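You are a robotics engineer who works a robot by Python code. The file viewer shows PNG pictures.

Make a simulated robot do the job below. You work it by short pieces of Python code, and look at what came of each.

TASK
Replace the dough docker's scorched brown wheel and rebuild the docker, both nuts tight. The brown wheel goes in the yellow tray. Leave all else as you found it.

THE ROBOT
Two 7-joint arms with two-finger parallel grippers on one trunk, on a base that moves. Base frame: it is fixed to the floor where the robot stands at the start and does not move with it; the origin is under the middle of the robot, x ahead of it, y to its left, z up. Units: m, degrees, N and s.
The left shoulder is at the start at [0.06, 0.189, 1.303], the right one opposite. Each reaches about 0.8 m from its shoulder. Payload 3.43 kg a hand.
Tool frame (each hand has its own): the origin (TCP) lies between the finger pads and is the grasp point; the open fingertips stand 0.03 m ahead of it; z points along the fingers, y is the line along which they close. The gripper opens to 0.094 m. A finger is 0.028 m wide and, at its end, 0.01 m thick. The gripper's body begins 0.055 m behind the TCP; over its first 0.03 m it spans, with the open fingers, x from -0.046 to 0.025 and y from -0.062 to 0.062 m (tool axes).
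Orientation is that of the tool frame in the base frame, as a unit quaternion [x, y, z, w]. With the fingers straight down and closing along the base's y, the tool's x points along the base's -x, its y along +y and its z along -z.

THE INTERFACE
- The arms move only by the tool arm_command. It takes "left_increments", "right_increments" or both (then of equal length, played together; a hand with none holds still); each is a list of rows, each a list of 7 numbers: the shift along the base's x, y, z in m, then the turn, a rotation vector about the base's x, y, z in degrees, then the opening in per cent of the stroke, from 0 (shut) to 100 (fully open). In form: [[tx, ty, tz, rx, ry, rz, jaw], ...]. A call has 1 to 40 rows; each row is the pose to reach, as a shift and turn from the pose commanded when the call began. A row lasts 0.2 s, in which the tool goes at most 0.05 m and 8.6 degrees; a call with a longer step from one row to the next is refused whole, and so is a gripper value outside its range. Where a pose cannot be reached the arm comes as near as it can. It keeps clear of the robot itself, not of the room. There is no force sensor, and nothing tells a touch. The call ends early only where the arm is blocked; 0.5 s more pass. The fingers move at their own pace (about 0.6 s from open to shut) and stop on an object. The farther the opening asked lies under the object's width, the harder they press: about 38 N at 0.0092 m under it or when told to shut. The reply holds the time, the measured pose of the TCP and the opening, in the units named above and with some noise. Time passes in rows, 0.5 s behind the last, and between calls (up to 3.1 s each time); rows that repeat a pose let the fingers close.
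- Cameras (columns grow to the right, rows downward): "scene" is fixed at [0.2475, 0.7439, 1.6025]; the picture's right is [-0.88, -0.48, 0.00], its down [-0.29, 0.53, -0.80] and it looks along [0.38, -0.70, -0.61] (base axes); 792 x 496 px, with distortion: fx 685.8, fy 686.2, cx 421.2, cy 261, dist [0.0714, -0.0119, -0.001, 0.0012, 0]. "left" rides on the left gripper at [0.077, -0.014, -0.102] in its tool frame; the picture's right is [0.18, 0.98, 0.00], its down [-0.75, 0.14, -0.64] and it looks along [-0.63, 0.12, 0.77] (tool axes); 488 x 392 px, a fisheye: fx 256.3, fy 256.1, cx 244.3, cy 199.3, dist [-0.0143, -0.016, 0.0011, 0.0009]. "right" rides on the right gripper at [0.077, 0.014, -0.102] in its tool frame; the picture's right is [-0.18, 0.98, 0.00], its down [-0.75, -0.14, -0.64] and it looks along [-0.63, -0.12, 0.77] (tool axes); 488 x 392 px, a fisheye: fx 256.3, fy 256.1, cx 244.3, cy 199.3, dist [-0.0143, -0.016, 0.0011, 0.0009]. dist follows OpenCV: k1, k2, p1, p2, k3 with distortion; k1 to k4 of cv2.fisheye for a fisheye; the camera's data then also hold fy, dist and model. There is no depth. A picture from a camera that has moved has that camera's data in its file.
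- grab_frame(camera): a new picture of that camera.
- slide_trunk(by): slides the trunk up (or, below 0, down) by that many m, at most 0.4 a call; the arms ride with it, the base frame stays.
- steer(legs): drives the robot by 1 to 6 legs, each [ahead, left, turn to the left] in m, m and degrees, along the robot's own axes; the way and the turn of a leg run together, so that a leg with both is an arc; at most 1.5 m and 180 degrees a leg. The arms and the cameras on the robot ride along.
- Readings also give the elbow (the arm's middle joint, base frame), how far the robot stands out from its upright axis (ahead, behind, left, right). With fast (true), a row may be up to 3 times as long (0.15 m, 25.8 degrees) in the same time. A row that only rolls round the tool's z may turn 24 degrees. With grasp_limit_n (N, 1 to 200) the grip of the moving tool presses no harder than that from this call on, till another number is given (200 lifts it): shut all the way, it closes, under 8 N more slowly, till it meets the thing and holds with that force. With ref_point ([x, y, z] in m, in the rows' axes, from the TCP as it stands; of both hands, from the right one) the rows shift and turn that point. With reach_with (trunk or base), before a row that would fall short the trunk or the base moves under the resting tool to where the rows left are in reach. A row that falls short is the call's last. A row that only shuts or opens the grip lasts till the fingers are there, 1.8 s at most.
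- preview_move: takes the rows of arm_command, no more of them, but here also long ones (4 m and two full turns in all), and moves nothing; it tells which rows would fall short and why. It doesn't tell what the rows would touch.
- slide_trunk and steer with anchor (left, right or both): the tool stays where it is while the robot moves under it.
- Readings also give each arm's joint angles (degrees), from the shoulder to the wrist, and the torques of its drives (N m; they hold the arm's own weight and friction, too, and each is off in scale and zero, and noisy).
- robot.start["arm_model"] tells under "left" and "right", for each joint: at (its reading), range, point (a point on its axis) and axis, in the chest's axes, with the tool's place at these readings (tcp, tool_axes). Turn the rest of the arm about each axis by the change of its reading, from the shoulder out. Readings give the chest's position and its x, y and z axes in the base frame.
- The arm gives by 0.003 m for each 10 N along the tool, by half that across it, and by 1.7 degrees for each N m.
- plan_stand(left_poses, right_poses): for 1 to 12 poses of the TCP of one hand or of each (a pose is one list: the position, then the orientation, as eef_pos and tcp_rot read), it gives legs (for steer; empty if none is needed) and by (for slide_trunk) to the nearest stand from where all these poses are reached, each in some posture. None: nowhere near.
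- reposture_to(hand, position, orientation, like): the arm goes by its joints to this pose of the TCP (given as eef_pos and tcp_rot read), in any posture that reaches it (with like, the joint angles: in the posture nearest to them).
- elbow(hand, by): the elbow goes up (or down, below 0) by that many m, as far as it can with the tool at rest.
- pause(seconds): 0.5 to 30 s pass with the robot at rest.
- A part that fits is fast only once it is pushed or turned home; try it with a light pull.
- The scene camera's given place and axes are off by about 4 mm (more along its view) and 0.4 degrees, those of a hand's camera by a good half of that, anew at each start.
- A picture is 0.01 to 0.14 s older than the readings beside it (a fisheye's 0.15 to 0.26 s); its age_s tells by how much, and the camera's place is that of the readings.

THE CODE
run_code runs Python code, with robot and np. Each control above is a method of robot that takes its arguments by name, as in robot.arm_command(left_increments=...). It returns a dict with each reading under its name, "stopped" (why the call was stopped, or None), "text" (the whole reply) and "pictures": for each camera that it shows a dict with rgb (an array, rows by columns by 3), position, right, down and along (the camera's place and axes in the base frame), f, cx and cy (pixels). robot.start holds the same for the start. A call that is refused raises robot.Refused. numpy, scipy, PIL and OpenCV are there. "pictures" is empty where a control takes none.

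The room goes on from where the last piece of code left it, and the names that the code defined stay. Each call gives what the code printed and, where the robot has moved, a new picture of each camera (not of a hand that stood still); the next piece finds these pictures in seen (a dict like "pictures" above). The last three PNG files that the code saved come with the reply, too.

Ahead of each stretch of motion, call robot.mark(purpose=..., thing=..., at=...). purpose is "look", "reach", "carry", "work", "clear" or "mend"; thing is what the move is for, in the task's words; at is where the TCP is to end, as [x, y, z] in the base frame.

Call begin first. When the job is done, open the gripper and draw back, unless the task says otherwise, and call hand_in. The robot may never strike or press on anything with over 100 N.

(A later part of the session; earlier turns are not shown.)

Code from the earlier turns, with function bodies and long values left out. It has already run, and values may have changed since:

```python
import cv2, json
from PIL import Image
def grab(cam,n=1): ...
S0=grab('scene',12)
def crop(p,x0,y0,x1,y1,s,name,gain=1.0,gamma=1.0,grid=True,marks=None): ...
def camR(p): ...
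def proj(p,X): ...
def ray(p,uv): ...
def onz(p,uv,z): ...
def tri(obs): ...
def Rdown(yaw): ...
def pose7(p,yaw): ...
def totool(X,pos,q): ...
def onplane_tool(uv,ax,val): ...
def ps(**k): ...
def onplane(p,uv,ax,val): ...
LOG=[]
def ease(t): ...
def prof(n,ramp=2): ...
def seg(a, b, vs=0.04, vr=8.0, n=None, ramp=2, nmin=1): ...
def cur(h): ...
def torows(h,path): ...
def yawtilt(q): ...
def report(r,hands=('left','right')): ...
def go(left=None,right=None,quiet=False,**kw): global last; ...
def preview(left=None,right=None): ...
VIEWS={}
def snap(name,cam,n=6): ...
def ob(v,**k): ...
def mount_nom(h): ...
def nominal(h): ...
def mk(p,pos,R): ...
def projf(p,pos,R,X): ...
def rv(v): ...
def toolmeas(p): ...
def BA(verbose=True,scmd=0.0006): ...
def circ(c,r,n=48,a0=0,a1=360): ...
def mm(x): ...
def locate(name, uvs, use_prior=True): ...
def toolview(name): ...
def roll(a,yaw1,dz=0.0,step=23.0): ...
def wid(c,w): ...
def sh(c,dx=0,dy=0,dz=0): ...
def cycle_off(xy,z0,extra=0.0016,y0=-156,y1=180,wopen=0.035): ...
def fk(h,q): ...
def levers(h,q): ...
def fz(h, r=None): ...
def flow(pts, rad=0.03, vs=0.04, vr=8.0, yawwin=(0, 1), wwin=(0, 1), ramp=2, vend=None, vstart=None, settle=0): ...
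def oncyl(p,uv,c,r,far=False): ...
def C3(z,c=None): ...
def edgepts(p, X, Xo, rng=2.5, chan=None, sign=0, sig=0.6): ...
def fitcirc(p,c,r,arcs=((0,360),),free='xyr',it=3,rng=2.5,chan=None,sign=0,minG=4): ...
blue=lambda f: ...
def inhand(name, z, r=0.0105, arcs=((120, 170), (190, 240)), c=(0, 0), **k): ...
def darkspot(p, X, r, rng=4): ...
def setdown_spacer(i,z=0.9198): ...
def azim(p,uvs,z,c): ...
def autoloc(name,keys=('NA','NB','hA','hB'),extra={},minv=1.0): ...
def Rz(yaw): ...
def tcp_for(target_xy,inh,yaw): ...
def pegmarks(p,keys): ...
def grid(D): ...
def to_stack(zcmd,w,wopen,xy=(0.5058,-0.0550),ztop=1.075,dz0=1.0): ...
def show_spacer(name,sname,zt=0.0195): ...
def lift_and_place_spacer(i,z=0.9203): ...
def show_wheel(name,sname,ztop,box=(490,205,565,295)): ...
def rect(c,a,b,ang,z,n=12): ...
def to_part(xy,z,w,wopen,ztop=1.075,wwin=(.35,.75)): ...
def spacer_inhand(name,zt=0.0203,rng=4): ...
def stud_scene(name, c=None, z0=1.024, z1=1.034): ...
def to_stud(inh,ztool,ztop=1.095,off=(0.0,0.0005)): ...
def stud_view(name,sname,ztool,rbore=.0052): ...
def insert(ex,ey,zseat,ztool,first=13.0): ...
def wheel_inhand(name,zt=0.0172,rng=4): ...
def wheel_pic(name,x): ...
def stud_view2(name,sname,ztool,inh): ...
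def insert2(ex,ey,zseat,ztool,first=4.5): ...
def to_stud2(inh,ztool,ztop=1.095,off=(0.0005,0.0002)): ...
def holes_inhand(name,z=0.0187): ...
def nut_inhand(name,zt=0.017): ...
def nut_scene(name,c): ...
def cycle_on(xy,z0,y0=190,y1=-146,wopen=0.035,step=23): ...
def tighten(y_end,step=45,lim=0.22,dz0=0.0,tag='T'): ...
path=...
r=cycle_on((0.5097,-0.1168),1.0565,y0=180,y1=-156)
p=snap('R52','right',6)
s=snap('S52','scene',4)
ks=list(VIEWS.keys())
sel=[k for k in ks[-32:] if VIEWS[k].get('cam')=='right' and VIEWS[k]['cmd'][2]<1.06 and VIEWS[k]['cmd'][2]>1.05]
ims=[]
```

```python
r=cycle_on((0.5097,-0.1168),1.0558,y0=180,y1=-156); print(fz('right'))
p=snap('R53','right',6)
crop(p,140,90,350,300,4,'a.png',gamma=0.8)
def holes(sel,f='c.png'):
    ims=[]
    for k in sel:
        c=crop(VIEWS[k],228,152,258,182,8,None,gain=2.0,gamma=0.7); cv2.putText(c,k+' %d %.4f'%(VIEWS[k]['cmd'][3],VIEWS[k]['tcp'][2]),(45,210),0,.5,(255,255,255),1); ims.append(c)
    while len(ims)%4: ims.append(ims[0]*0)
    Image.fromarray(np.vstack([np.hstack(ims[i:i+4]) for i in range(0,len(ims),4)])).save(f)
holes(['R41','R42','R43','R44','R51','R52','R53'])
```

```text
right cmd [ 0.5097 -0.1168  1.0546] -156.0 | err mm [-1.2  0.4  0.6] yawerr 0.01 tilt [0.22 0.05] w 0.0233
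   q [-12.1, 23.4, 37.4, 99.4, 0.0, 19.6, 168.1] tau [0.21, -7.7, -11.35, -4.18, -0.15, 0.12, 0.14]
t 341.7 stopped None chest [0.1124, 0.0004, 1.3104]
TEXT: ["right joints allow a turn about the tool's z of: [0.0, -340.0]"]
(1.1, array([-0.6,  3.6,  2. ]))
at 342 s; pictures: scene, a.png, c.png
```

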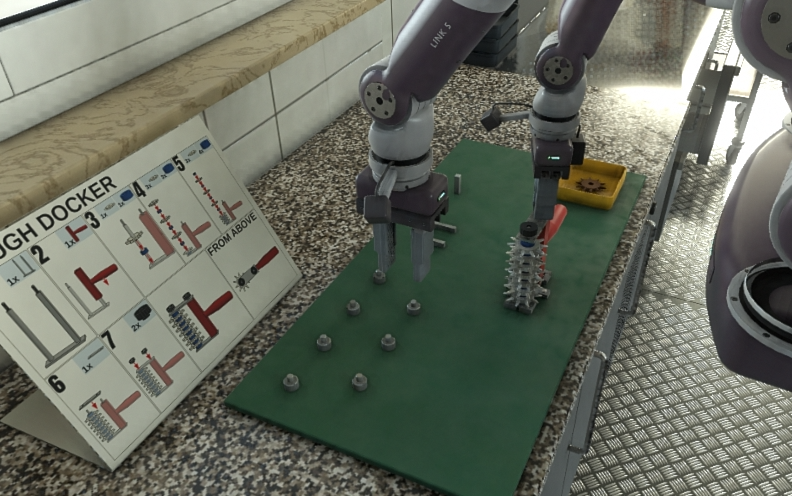

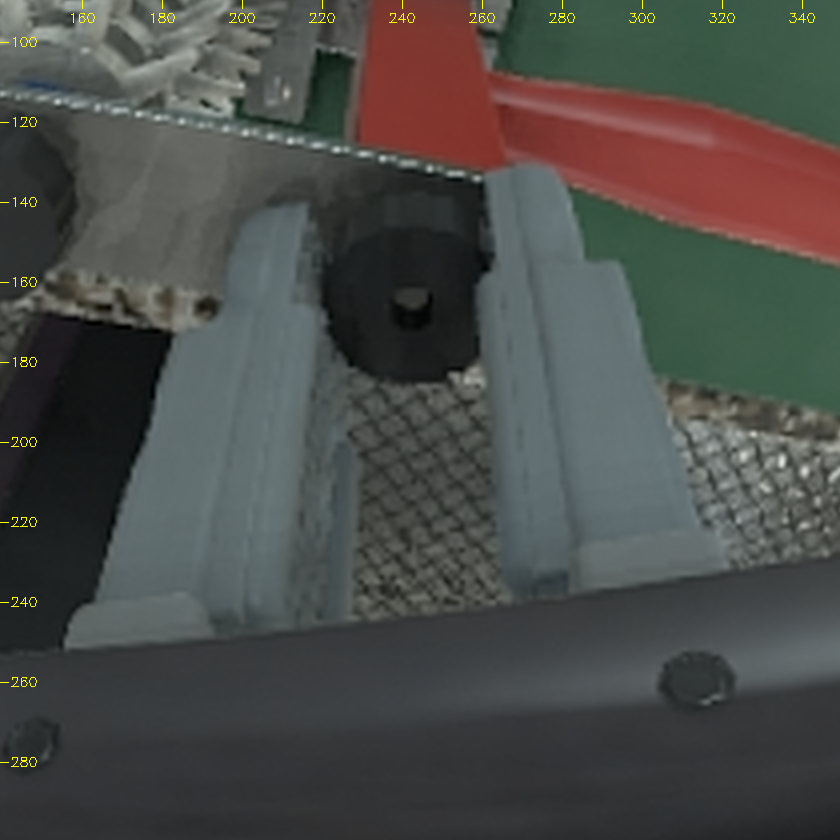

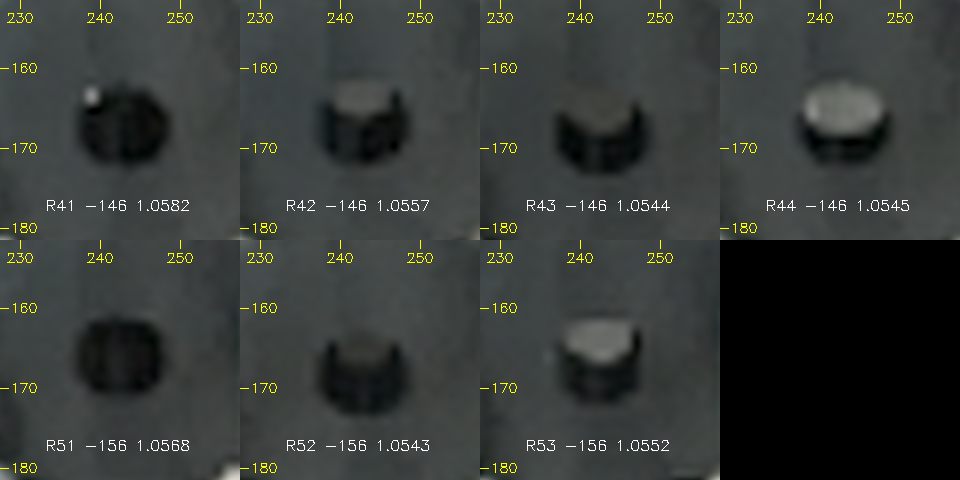

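```python
r=cycle_on((0.5097,-0.1168),1.0554,y0=180,y1=-156); print(fz('right'))
p=snap('R54','right',6)
crop(p,140,90,350,300,4,'a.png',gamma=0.8)
holes(['R41','R42','R43','R44','R51','R52','R53','R54'])
```

```text
right cmd [ 0.5097 -0.1168  1.0542] -156.0 | err mm [-1.1  0.3  1.1] yawerr 0.01 tilt [ 0.02 -0.11] w 0.0247
   q [-12.1, 23.5, 37.2, 99.4, -0.1, 19.8, 168.2] tau [0.14, -7.87, -10.06, -3.54, -0.27, -0.1, 0.1]
t 349.6 stopped None chest [0.1125, 0.0005, 1.3104]
TEXT: ["right joints allow a turn about the tool's z of: [0.0, -340.0]"]
(-0.7, array([-0.2, -0.9, -3.1]))
at 350 s; pictures: scene, a.png, c.png
```

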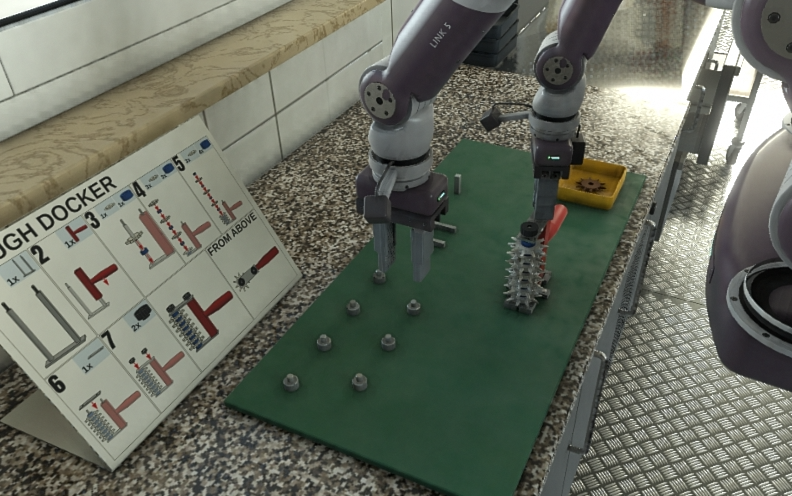

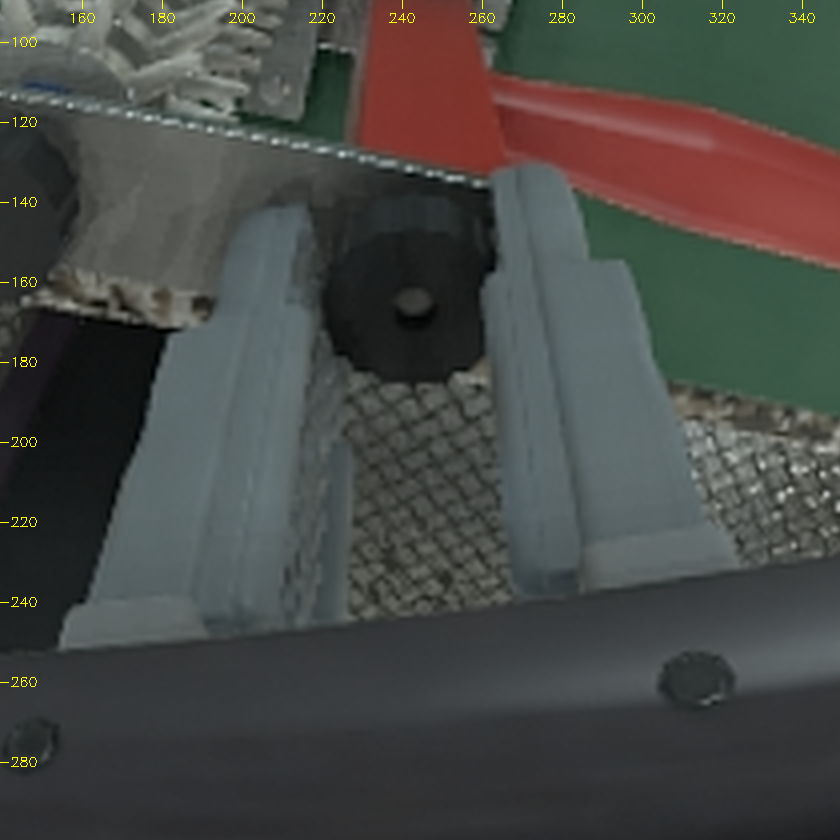

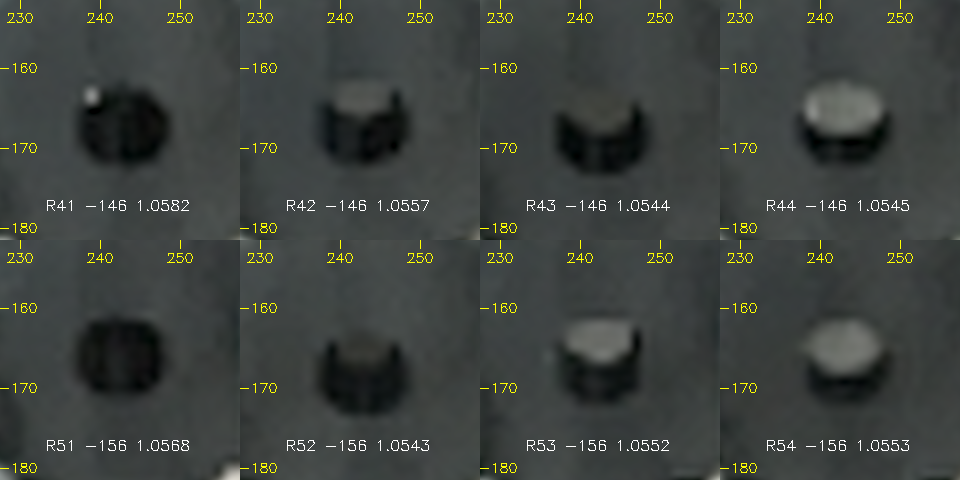

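```python
robot.mark(purpose="work", thing="handle-side nut (tighten)", at=[0.5093,-0.116,1.055])
r=cycle_on((0.5097,-0.1168),1.0551,y0=180,y1=70); print(fz('right'))
snap('R55','right',4)
y=None
if abs(r['right_joint torques'][6]-0.11)<0.12:
    y=tighten(-110,step=60,lim=0.12,tag='B')
print(y)
holes([k for k in VIEWS if k=='R55' or (k[0]=='B' and k[1:].lstrip('-').isdigit())][-8:])
```

```text
right cmd [ 0.5097 -0.1168  1.0547] 70.0 | err mm [-0.8  1.4 -0.5] yawerr -0.11 tilt [0.25 0.04] w 0.0237
   q [-12.3, 23.3, 37.2, 99.7, -0.5, 19.5, -57.1] tau [0.32, -7.46, -9.79, -3.36, -0.1, 0.68, 0.04]
t 356.4 stopped None chest [0.1125, 0.0006, 1.3104]
TEXT: ["right joints allow a turn about the tool's z of: [230.0, -110.0]"]
(-1.8, array([-1.3, -1.9, -4.6]))
TEXT: ["right joints allow a turn about the tool's z of: [170.0, -170.0]"]
yaw 10.0 err -0.24 tau7 0.03 w 0.0236 fz -0.6 None
TEXT: ["right joints allow a turn about the tool's z of: [110.0, -230.0]"]
yaw -50.0 err 0.71 tau7 0.61 w 0.0236 fz -0.5 None
-50.0
at 359 s; pictures: scene, right, c.png
```

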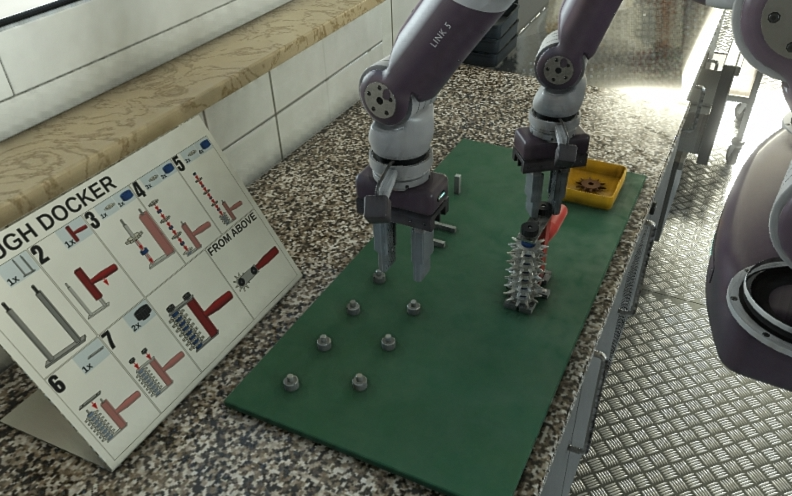

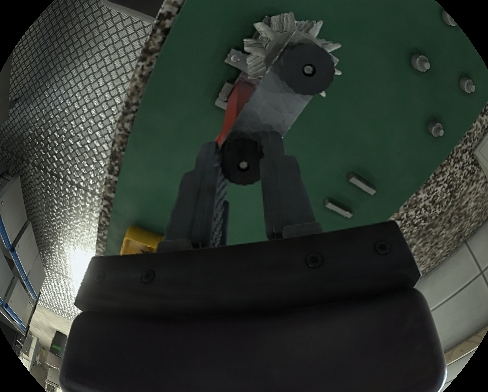

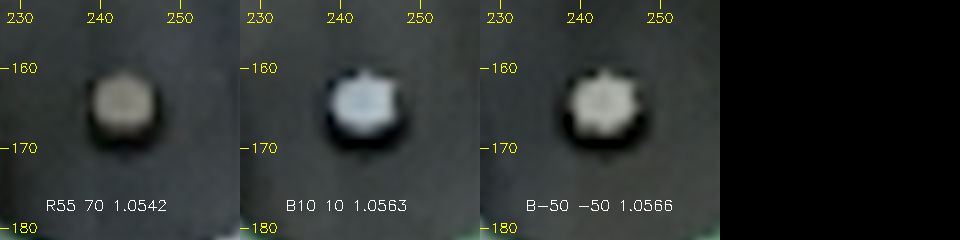

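```python
y=tighten(-80,step=15,lim=0.9,tag='B')
print(y)
ims=[crop(VIEWS[k],205,125,285,205,5,None,gain=2.0,gamma=0.7) for k in ['B10','B-50','B-65','B-80'] if k in VIEWS]
while len(ims)%2: ims.append(ims[0]*0)
Image.fromarray(np.vstack([np.hstack(ims[i:i+2]) for i in range(0,len(ims),2)])).save('c.png')
s=snap('S71','scene',6)
Image.fromarray(np.hstack([crop(VIEWS['S0'] if 'S0' in VIEWS else S0,490,190,580,325,5,None,gamma=.8),crop(s,490,190,580,325,5,None,gamma=.8)])).save('b.png')
```

```text
TEXT: ["right joints allow a turn about the tool's z of: [90.0, -250.0]"]
yaw -65.0 err 0.58 tau7 0.53 w 0.0248 fz -0.1 None
TEXT: ["right joints allow a turn about the tool's z of: [80.0, -260.0]"]
yaw -80.0 err 0.3 tau7 0.21 w 0.0246 fz 0.6 None
None
at 361 s; pictures: scene, right, c.png, b.png
```

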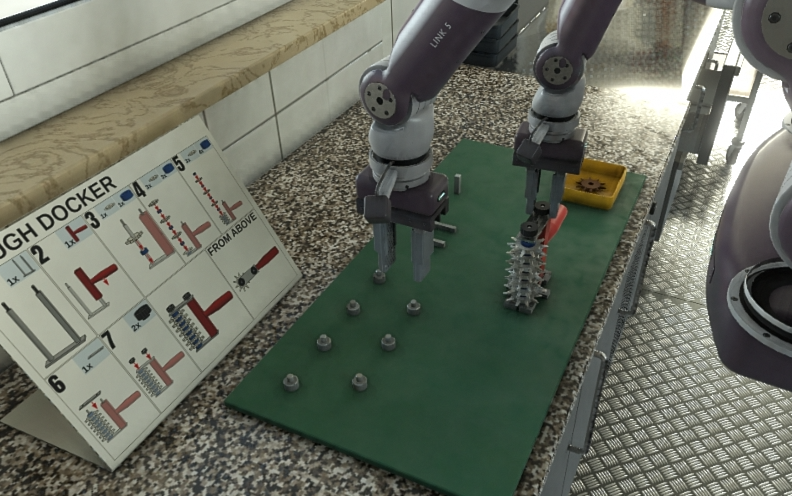

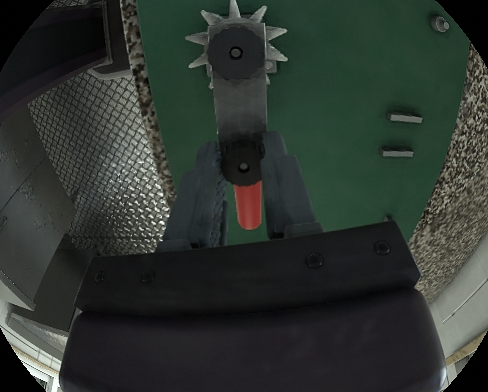

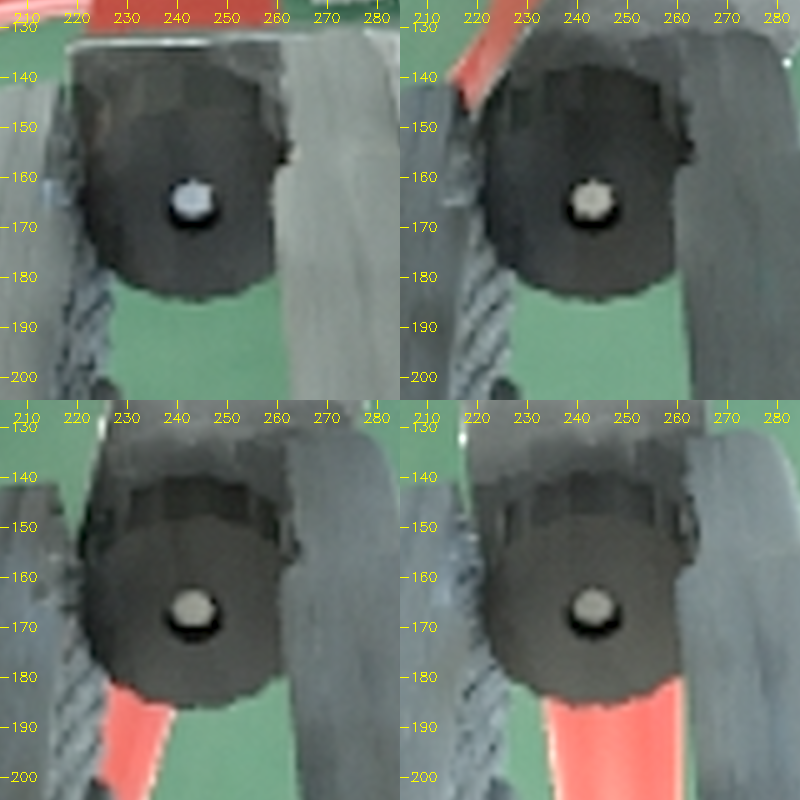

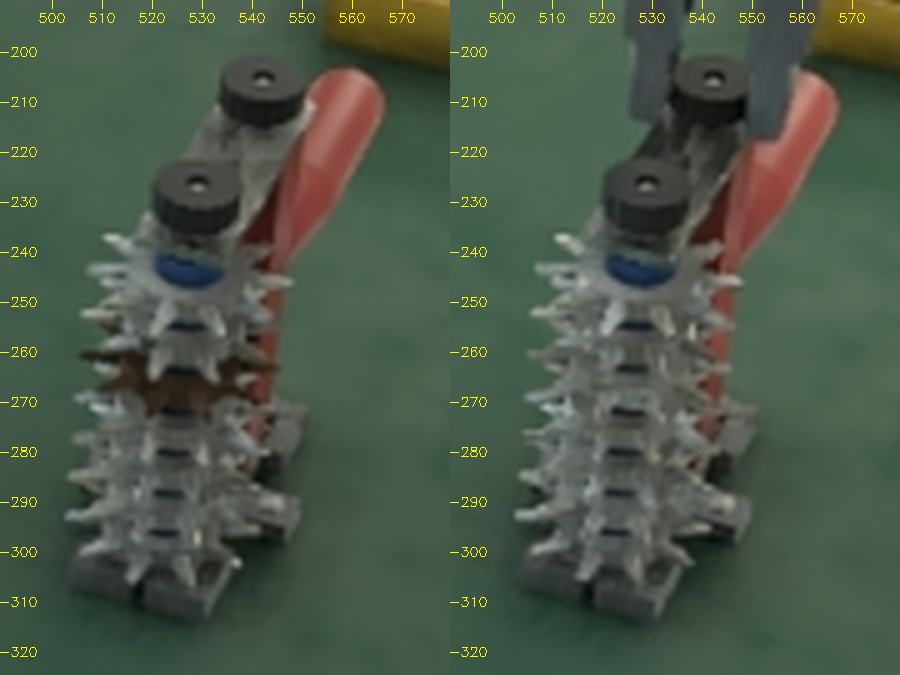

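```python
for i,l in enumerate(LOG[:30]):
    c=l['cmd']['right']; r=l['r']
    print(i,np.round(c['p'],4),round(c['yaw'],1),round(c['w'],3),r['right_eef_pos'],r['right_grip_width'],r['right_joint torques'][6], '| L', np.round(l['cmd']['left']['p'],3), round(l['cmd']['left']['yaw']), r['left_joint torques'][6])
def polar(k,z=0.0175):
    p=VIEWS[k]; img=p['f32'].mean(2)
    return img
ims=[crop(VIEWS[k],212,130,276,194,5,None,gain=2.6,gamma=0.8) for k in ['A40','A-20','A-35','A-50','A-65','A-80','B10','B-50','B-65','B-80'] if k in VIEWS]
while len(ims)%4: ims.append(ims[0]*0)
Image.fromarray(np.vstack([np.hstack(ims[i:i+4]) for i in range(0,len(ims),4)])).save('c.png')
```

```text
0 [ 0.5   -0.13   1.092] -86.6 0.06 [0.4986, -0.1294, 1.0939] 0.0598 0.09 | L [0.565 0.15  1.11 ] -87 0.02
1 [ 0.506 -0.115  1.078] -152.0 0.04 [0.5046, -0.114, 1.0787] 0.0403 0.05 | L [0.565 0.15  1.11 ] -87 -0.01
2 [ 0.5096 -0.1166  1.0537] -152.0 0.038 [0.5072, -0.1167, 1.0533] 0.0384 0.16 | L [0.565 0.15  1.11 ] -87 -0.01
3 [ 0.5104 -0.1164  1.0537] -152.0 0.0 [0.5084, -0.1149, 1.0549] 0.0233 0.09 | L [0.565 0.15  1.11 ] -87 -0.02
4 [ 0.5104 -0.1164  1.0537] 12.0 0.0 [0.5093, -0.1147, 1.0541] 0.0233 0.06 | L [0.565 0.15  1.11 ] -87 0.0
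5 [ 0.5104 -0.1164  1.0537] 178.0 0.0 [0.5101, -0.1157, 1.0571] 0.0233 0.14 | L [0.565 0.15  1.11 ] -87 0.0
6 [ 0.5104 -0.1164  1.0549] -156.0 0.035 [0.5106, -0.1157, 1.057] 0.0353 0.15 | L [0.565 0.15  1.11 ] -87 0.02
7 [ 0.5099 -0.1167  1.0588] 180.0 0.0 [0.5093, -0.116, 1.0575] 0.0246 0.09 | L [0.565 0.15  1.11 ] -87 0.02
8 [ 0.5095 -0.1168  1.0592] 180.0 0.0 [0.5097, -0.1157, 1.0595] 0.0236 0.08 | L [0.565 0.15  1.11 ] -87 0.0
9 [ 0.5095 -0.1168  1.0604] 180.0 0.0 [0.5099, -0.117, 1.0602] 0.0245 0.08 | L [0.565 0.15  1.11 ] -87 -0.01
10 [ 0.51   -0.1168  1.0618] 180.0 0.0 [0.5088, -0.1151, 1.0624] 0.0239 0.09 | L [0.565 0.15  1.11 ] -87 0.01
11 [ 0.51   -0.1168  1.0778] 180.0 0.0 [0.5106, -0.1151, 1.0762] 0.0239 0.07 | L [0.565 0.15  1.11 ] -87 -0.01
12 [ 0.623  -0.125   0.9225] 93.4 0.0 [0.622, -0.1258, 0.9254] 0.0239 0.04 | L [0.565 0.15  1.11 ] -87 -0.02
13 [ 0.5061 -0.0549  1.054 ] -100.0 0.038 [0.506, -0.0537, 1.056] 0.0379 0.09 | L [0.565 0.15  1.11 ] -87 0.0
14 [ 0.5057 -0.0563  1.0544] 190.0 0.0 [0.5057, -0.0543, 1.0551] 0.024 0.11 | L [0.565 0.15  1.11 ] -87 0.01
15 [ 0.5057 -0.0563  1.0557] 190.0 0.0 [0.5049, -0.0555, 1.0566] 0.0243 0.07 | L [0.565 0.15  1.11 ] -87 0.0
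16 [ 0.5057 -0.0563  1.0571] 190.0 0.0 [0.5045, -0.0563, 1.0571] 0.0242 0.11 | L [0.565 0.15  1.11 ] -87 0.0
17 [ 0.5057 -0.0563  1.0583] 190.0 0.0 [0.5052, -0.054, 1.0588] 0.024 0.14 | L [0.565 0.15  1.11 ] -87 0.0
18 [ 0.5057 -0.0563  1.062 ] 190.0 0.0 [0.505, -0.0541, 1.0636] 0.0244 0.12 | L [0.565 0.15  1.11 ] -87 0.02
19 [ 0.5057 -0.0563  1.067 ] 190.0 0.0 [0.5058, -0.0556, 1.0692] 0.0244 0.1 | L [0.565 0.15  1.11 ] -87 0.0
20 [ 0.619 -0.062  0.923] 93.4 0.0 [0.6194, -0.0592, 0.9252] 0.0244 0.11 | L [0.565 0.15  1.11 ] -87 -0.02
21 [ 0.5074 -0.0857  1.0415] 93.4 0.042 [0.5073, -0.0847, 1.043] 0.0414 0.12 | L [0.565 0.15  1.11 ] -87 0.0
22 [ 0.5074 -0.0857  1.0415] 93.4 0.0 [0.5073, -0.0844, 1.0434] 0.0272 0.11 | L [0.565 0.15  1.11 ] -87 0.01
23 [ 0.5074 -0.0857  1.0655] 93.4 0.0 [0.5083, -0.0861, 1.0665] 0.0272 0.1 | L [0.565 0.15  1.11 ] -87 0.0
24 [ 0.7015 -0.1528  0.9245] 93.4 0.0 [0.7002, -0.1531, 0.9259] 0.0272 0.05 | L [0.565 0.15  1.11 ] -87 0.0
25 [ 0.56  -0.27   1.085] 91.0 0.074 [0.5601, -0.268, 1.086] 0.0742 0.11 | L [ 0.505 -0.054  1.068] -89 -0.02
26 [ 0.56  -0.27   1.085] 91.0 0.074 [0.5602, -0.2678, 1.0859] 0.0742 0.08 | L [ 0.507 -0.054  1.038] -89 0.02
27 [ 0.56  -0.27   1.085] 91.0 0.074 [0.5598, -0.2674, 1.086] 0.0742 0.1 | L [ 0.505 -0.055  1.037] -89 -0.01
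28 [ 0.56  -0.27   1.085] 91.0 0.074 [0.5598, -0.2677, 1.086] 0.0742 0.09 | L [ 0.505 -0.055  1.071] -89 0.01
29 [ 0.56  -0.27   1.085] 91.0 0.074 [0.5595, -0.2675, 1.087] 0.0742 0.11 | L [0.524 0.16  0.92 ] -89 0.02
at 361 s; pictures: c.png
```

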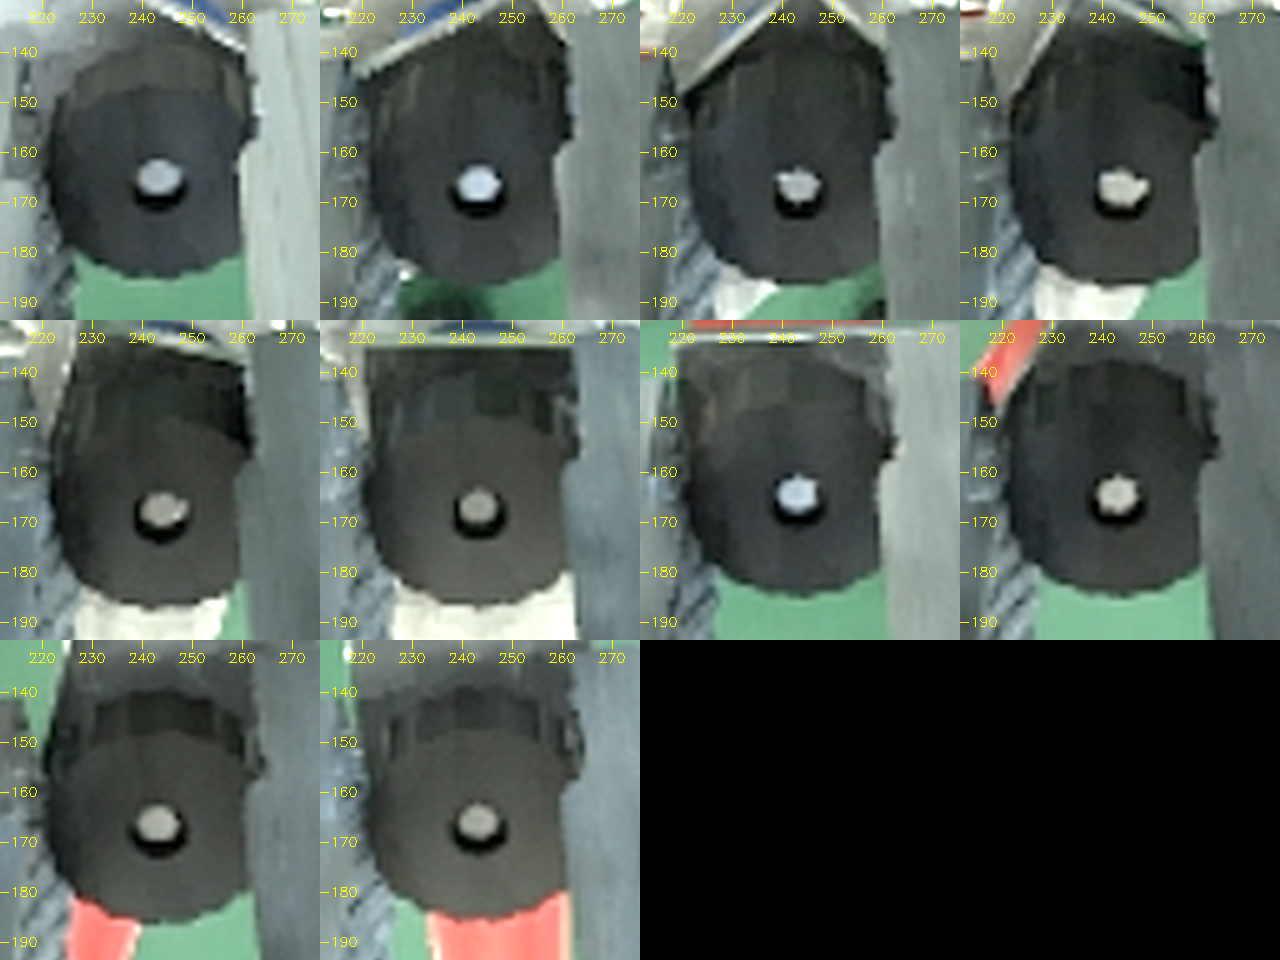

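```python
robot.mark(purpose="clear", thing="dough docker", at=[0.48,-0.20,1.17])
c=cur('right'); o=wid(c,0.04)
pathR=[o]+flow([o,[c[0],c[1],1.12],np.array([0.48,-0.20,1.17,-80,0.09])],rad=0.04,wwin=(0.15,0.9),vstart=0.015)
l=cur('left')
pathL=[l]+seg(l,np.array([0.55,0.20,1.17,l[3],0.09]),n=len(pathR)-1)
r=go(left=pathL,right=pathR)
s=snap('S72','scene',8); p=snap('R56','right',6); q=snap('L60','left',6)
s0=VIEWS['S0'] if 'S0' in VIEWS else S0
Image.fromarray(np.hstack([crop(s0,490,150,640,325,4,None,gamma=.8),crop(s,490,150,640,325,4,None,gamma=.8)])).save('b.png')
Image.fromarray(np.hstack([crop(s0,500,195,564,251,10,None,gamma=.8),crop(s,500,195,564,251,10,None,gamma=.8)])).save('a.png')
Image.fromarray(np.vstack([crop(s0,0,0,792,496,1,None,grid=False),crop(s,0,0,792,496,1,None,grid=False)])).save('c.png')
```

```text
left cmd [0.55 0.2  1.17] -86.6 | err mm [ 0.2 -1.3  1. ] yawerr -0.24 tilt [-0.41  0.23] w 0.0902
   q [1.5, 14.3, 29.2, 95.1, -0.3, 41.6, -88.1] tau [-0.15, -13.6, -9.74, -3.2, 0.02, -0.03, -0.01]
right cmd [ 0.48 -0.2   1.17] -80.0 | err mm [-0.7 -2.1  1.6] yawerr -0.18 tilt [0. 0.] w 0.0897
   q [2.5, 3.3, 30.6, 111.9, 0.0, 34.1, 77.7] tau [-0.16, -5.68, -10.03, -5.34, -0.01, 0.07, 0.15]
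t 363.4 stopped None chest [0.1132, 0.0002, 1.3106]
TEXT: ["left joints allow a turn about the tool's z of: [80.0, -260.0]", "right joints allow a turn about the tool's z of: [90.0, -250.0]"]
at 363 s; pictures: scene, right, left, b.png, a.png, c.png
```

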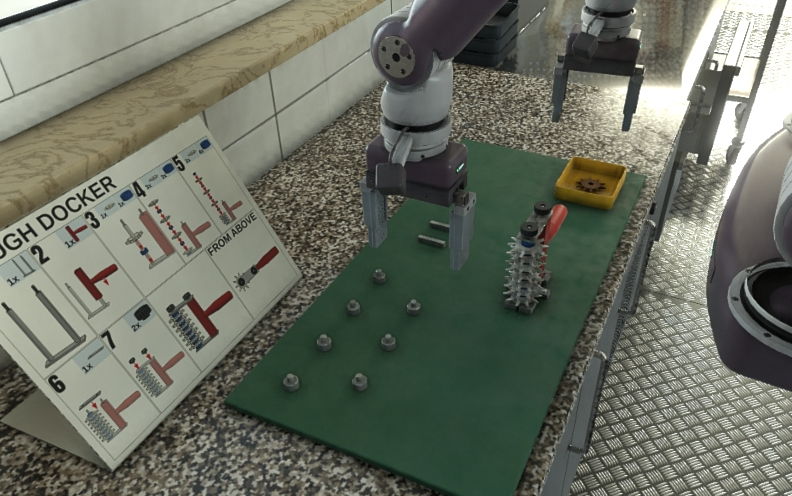

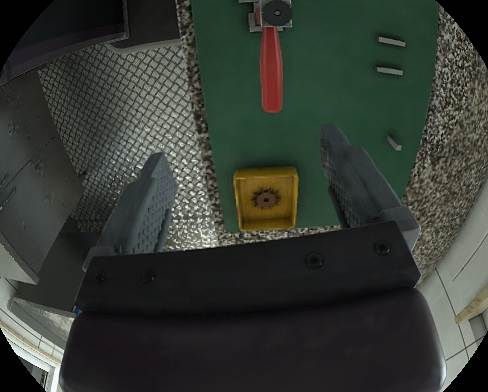

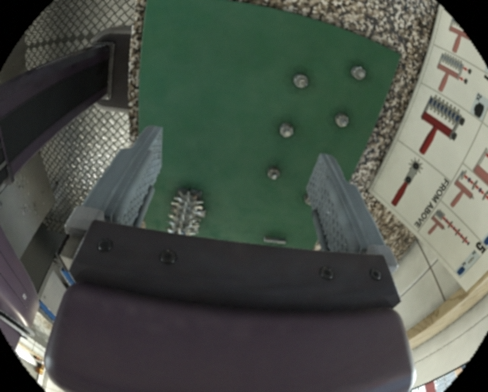

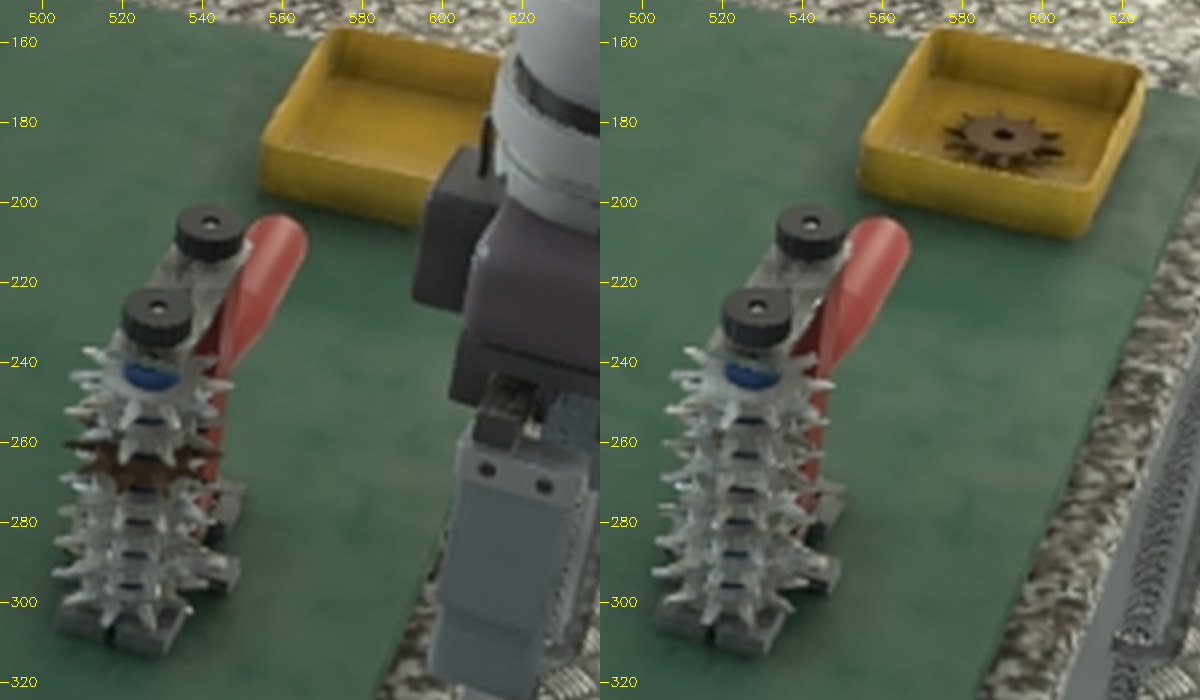

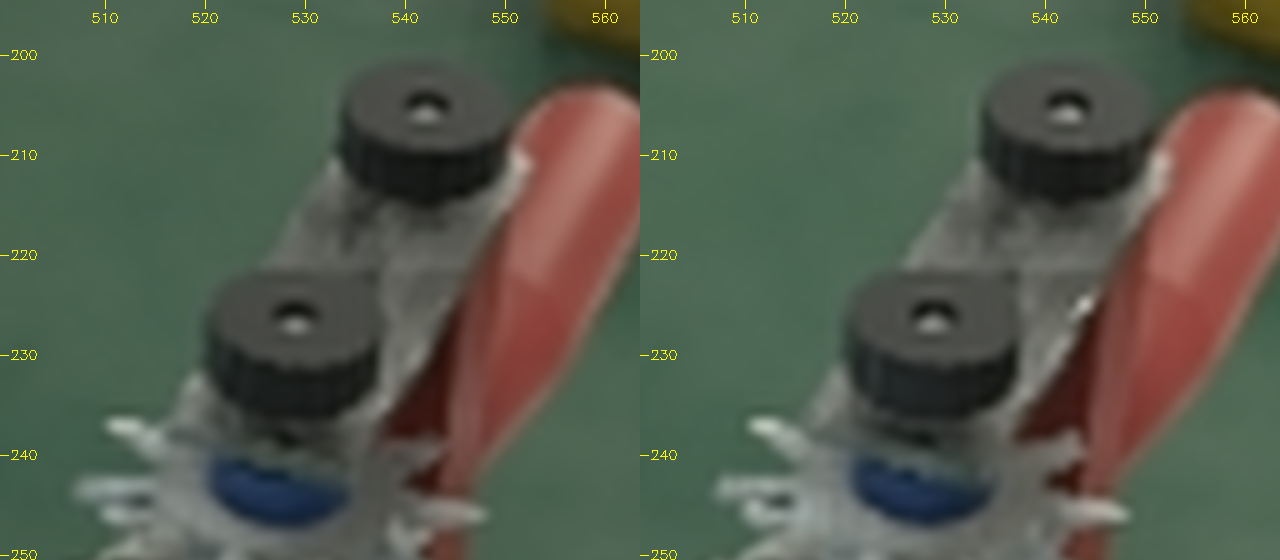

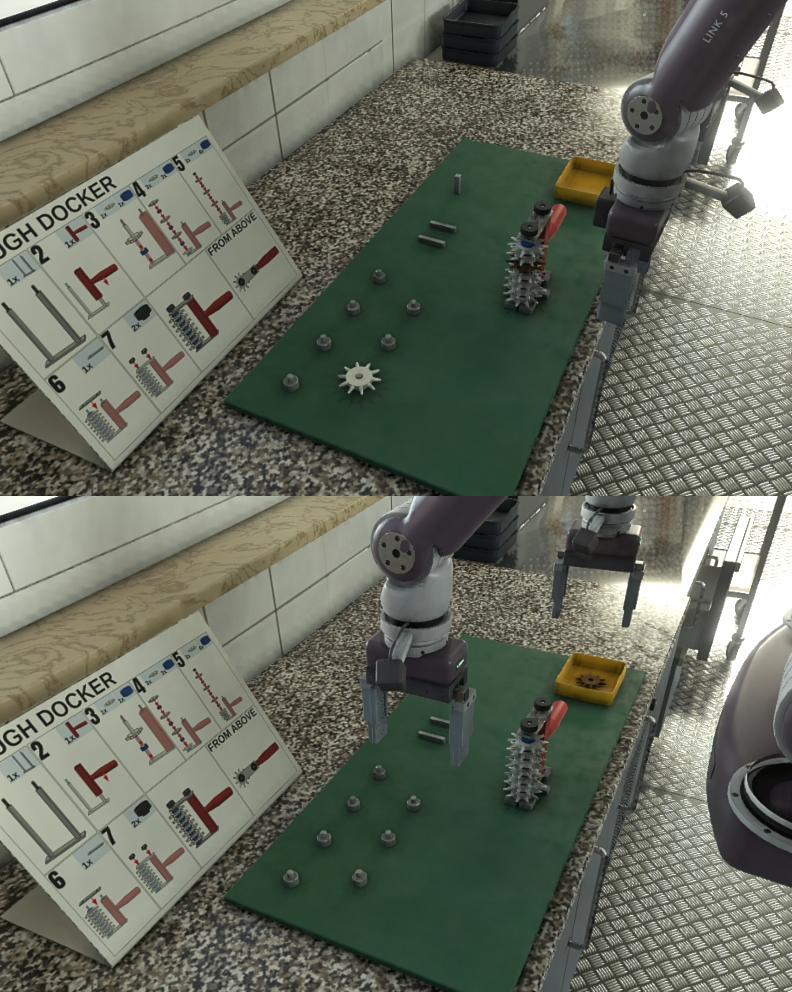

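Request:
hand_in()

```text
Handed in.
```

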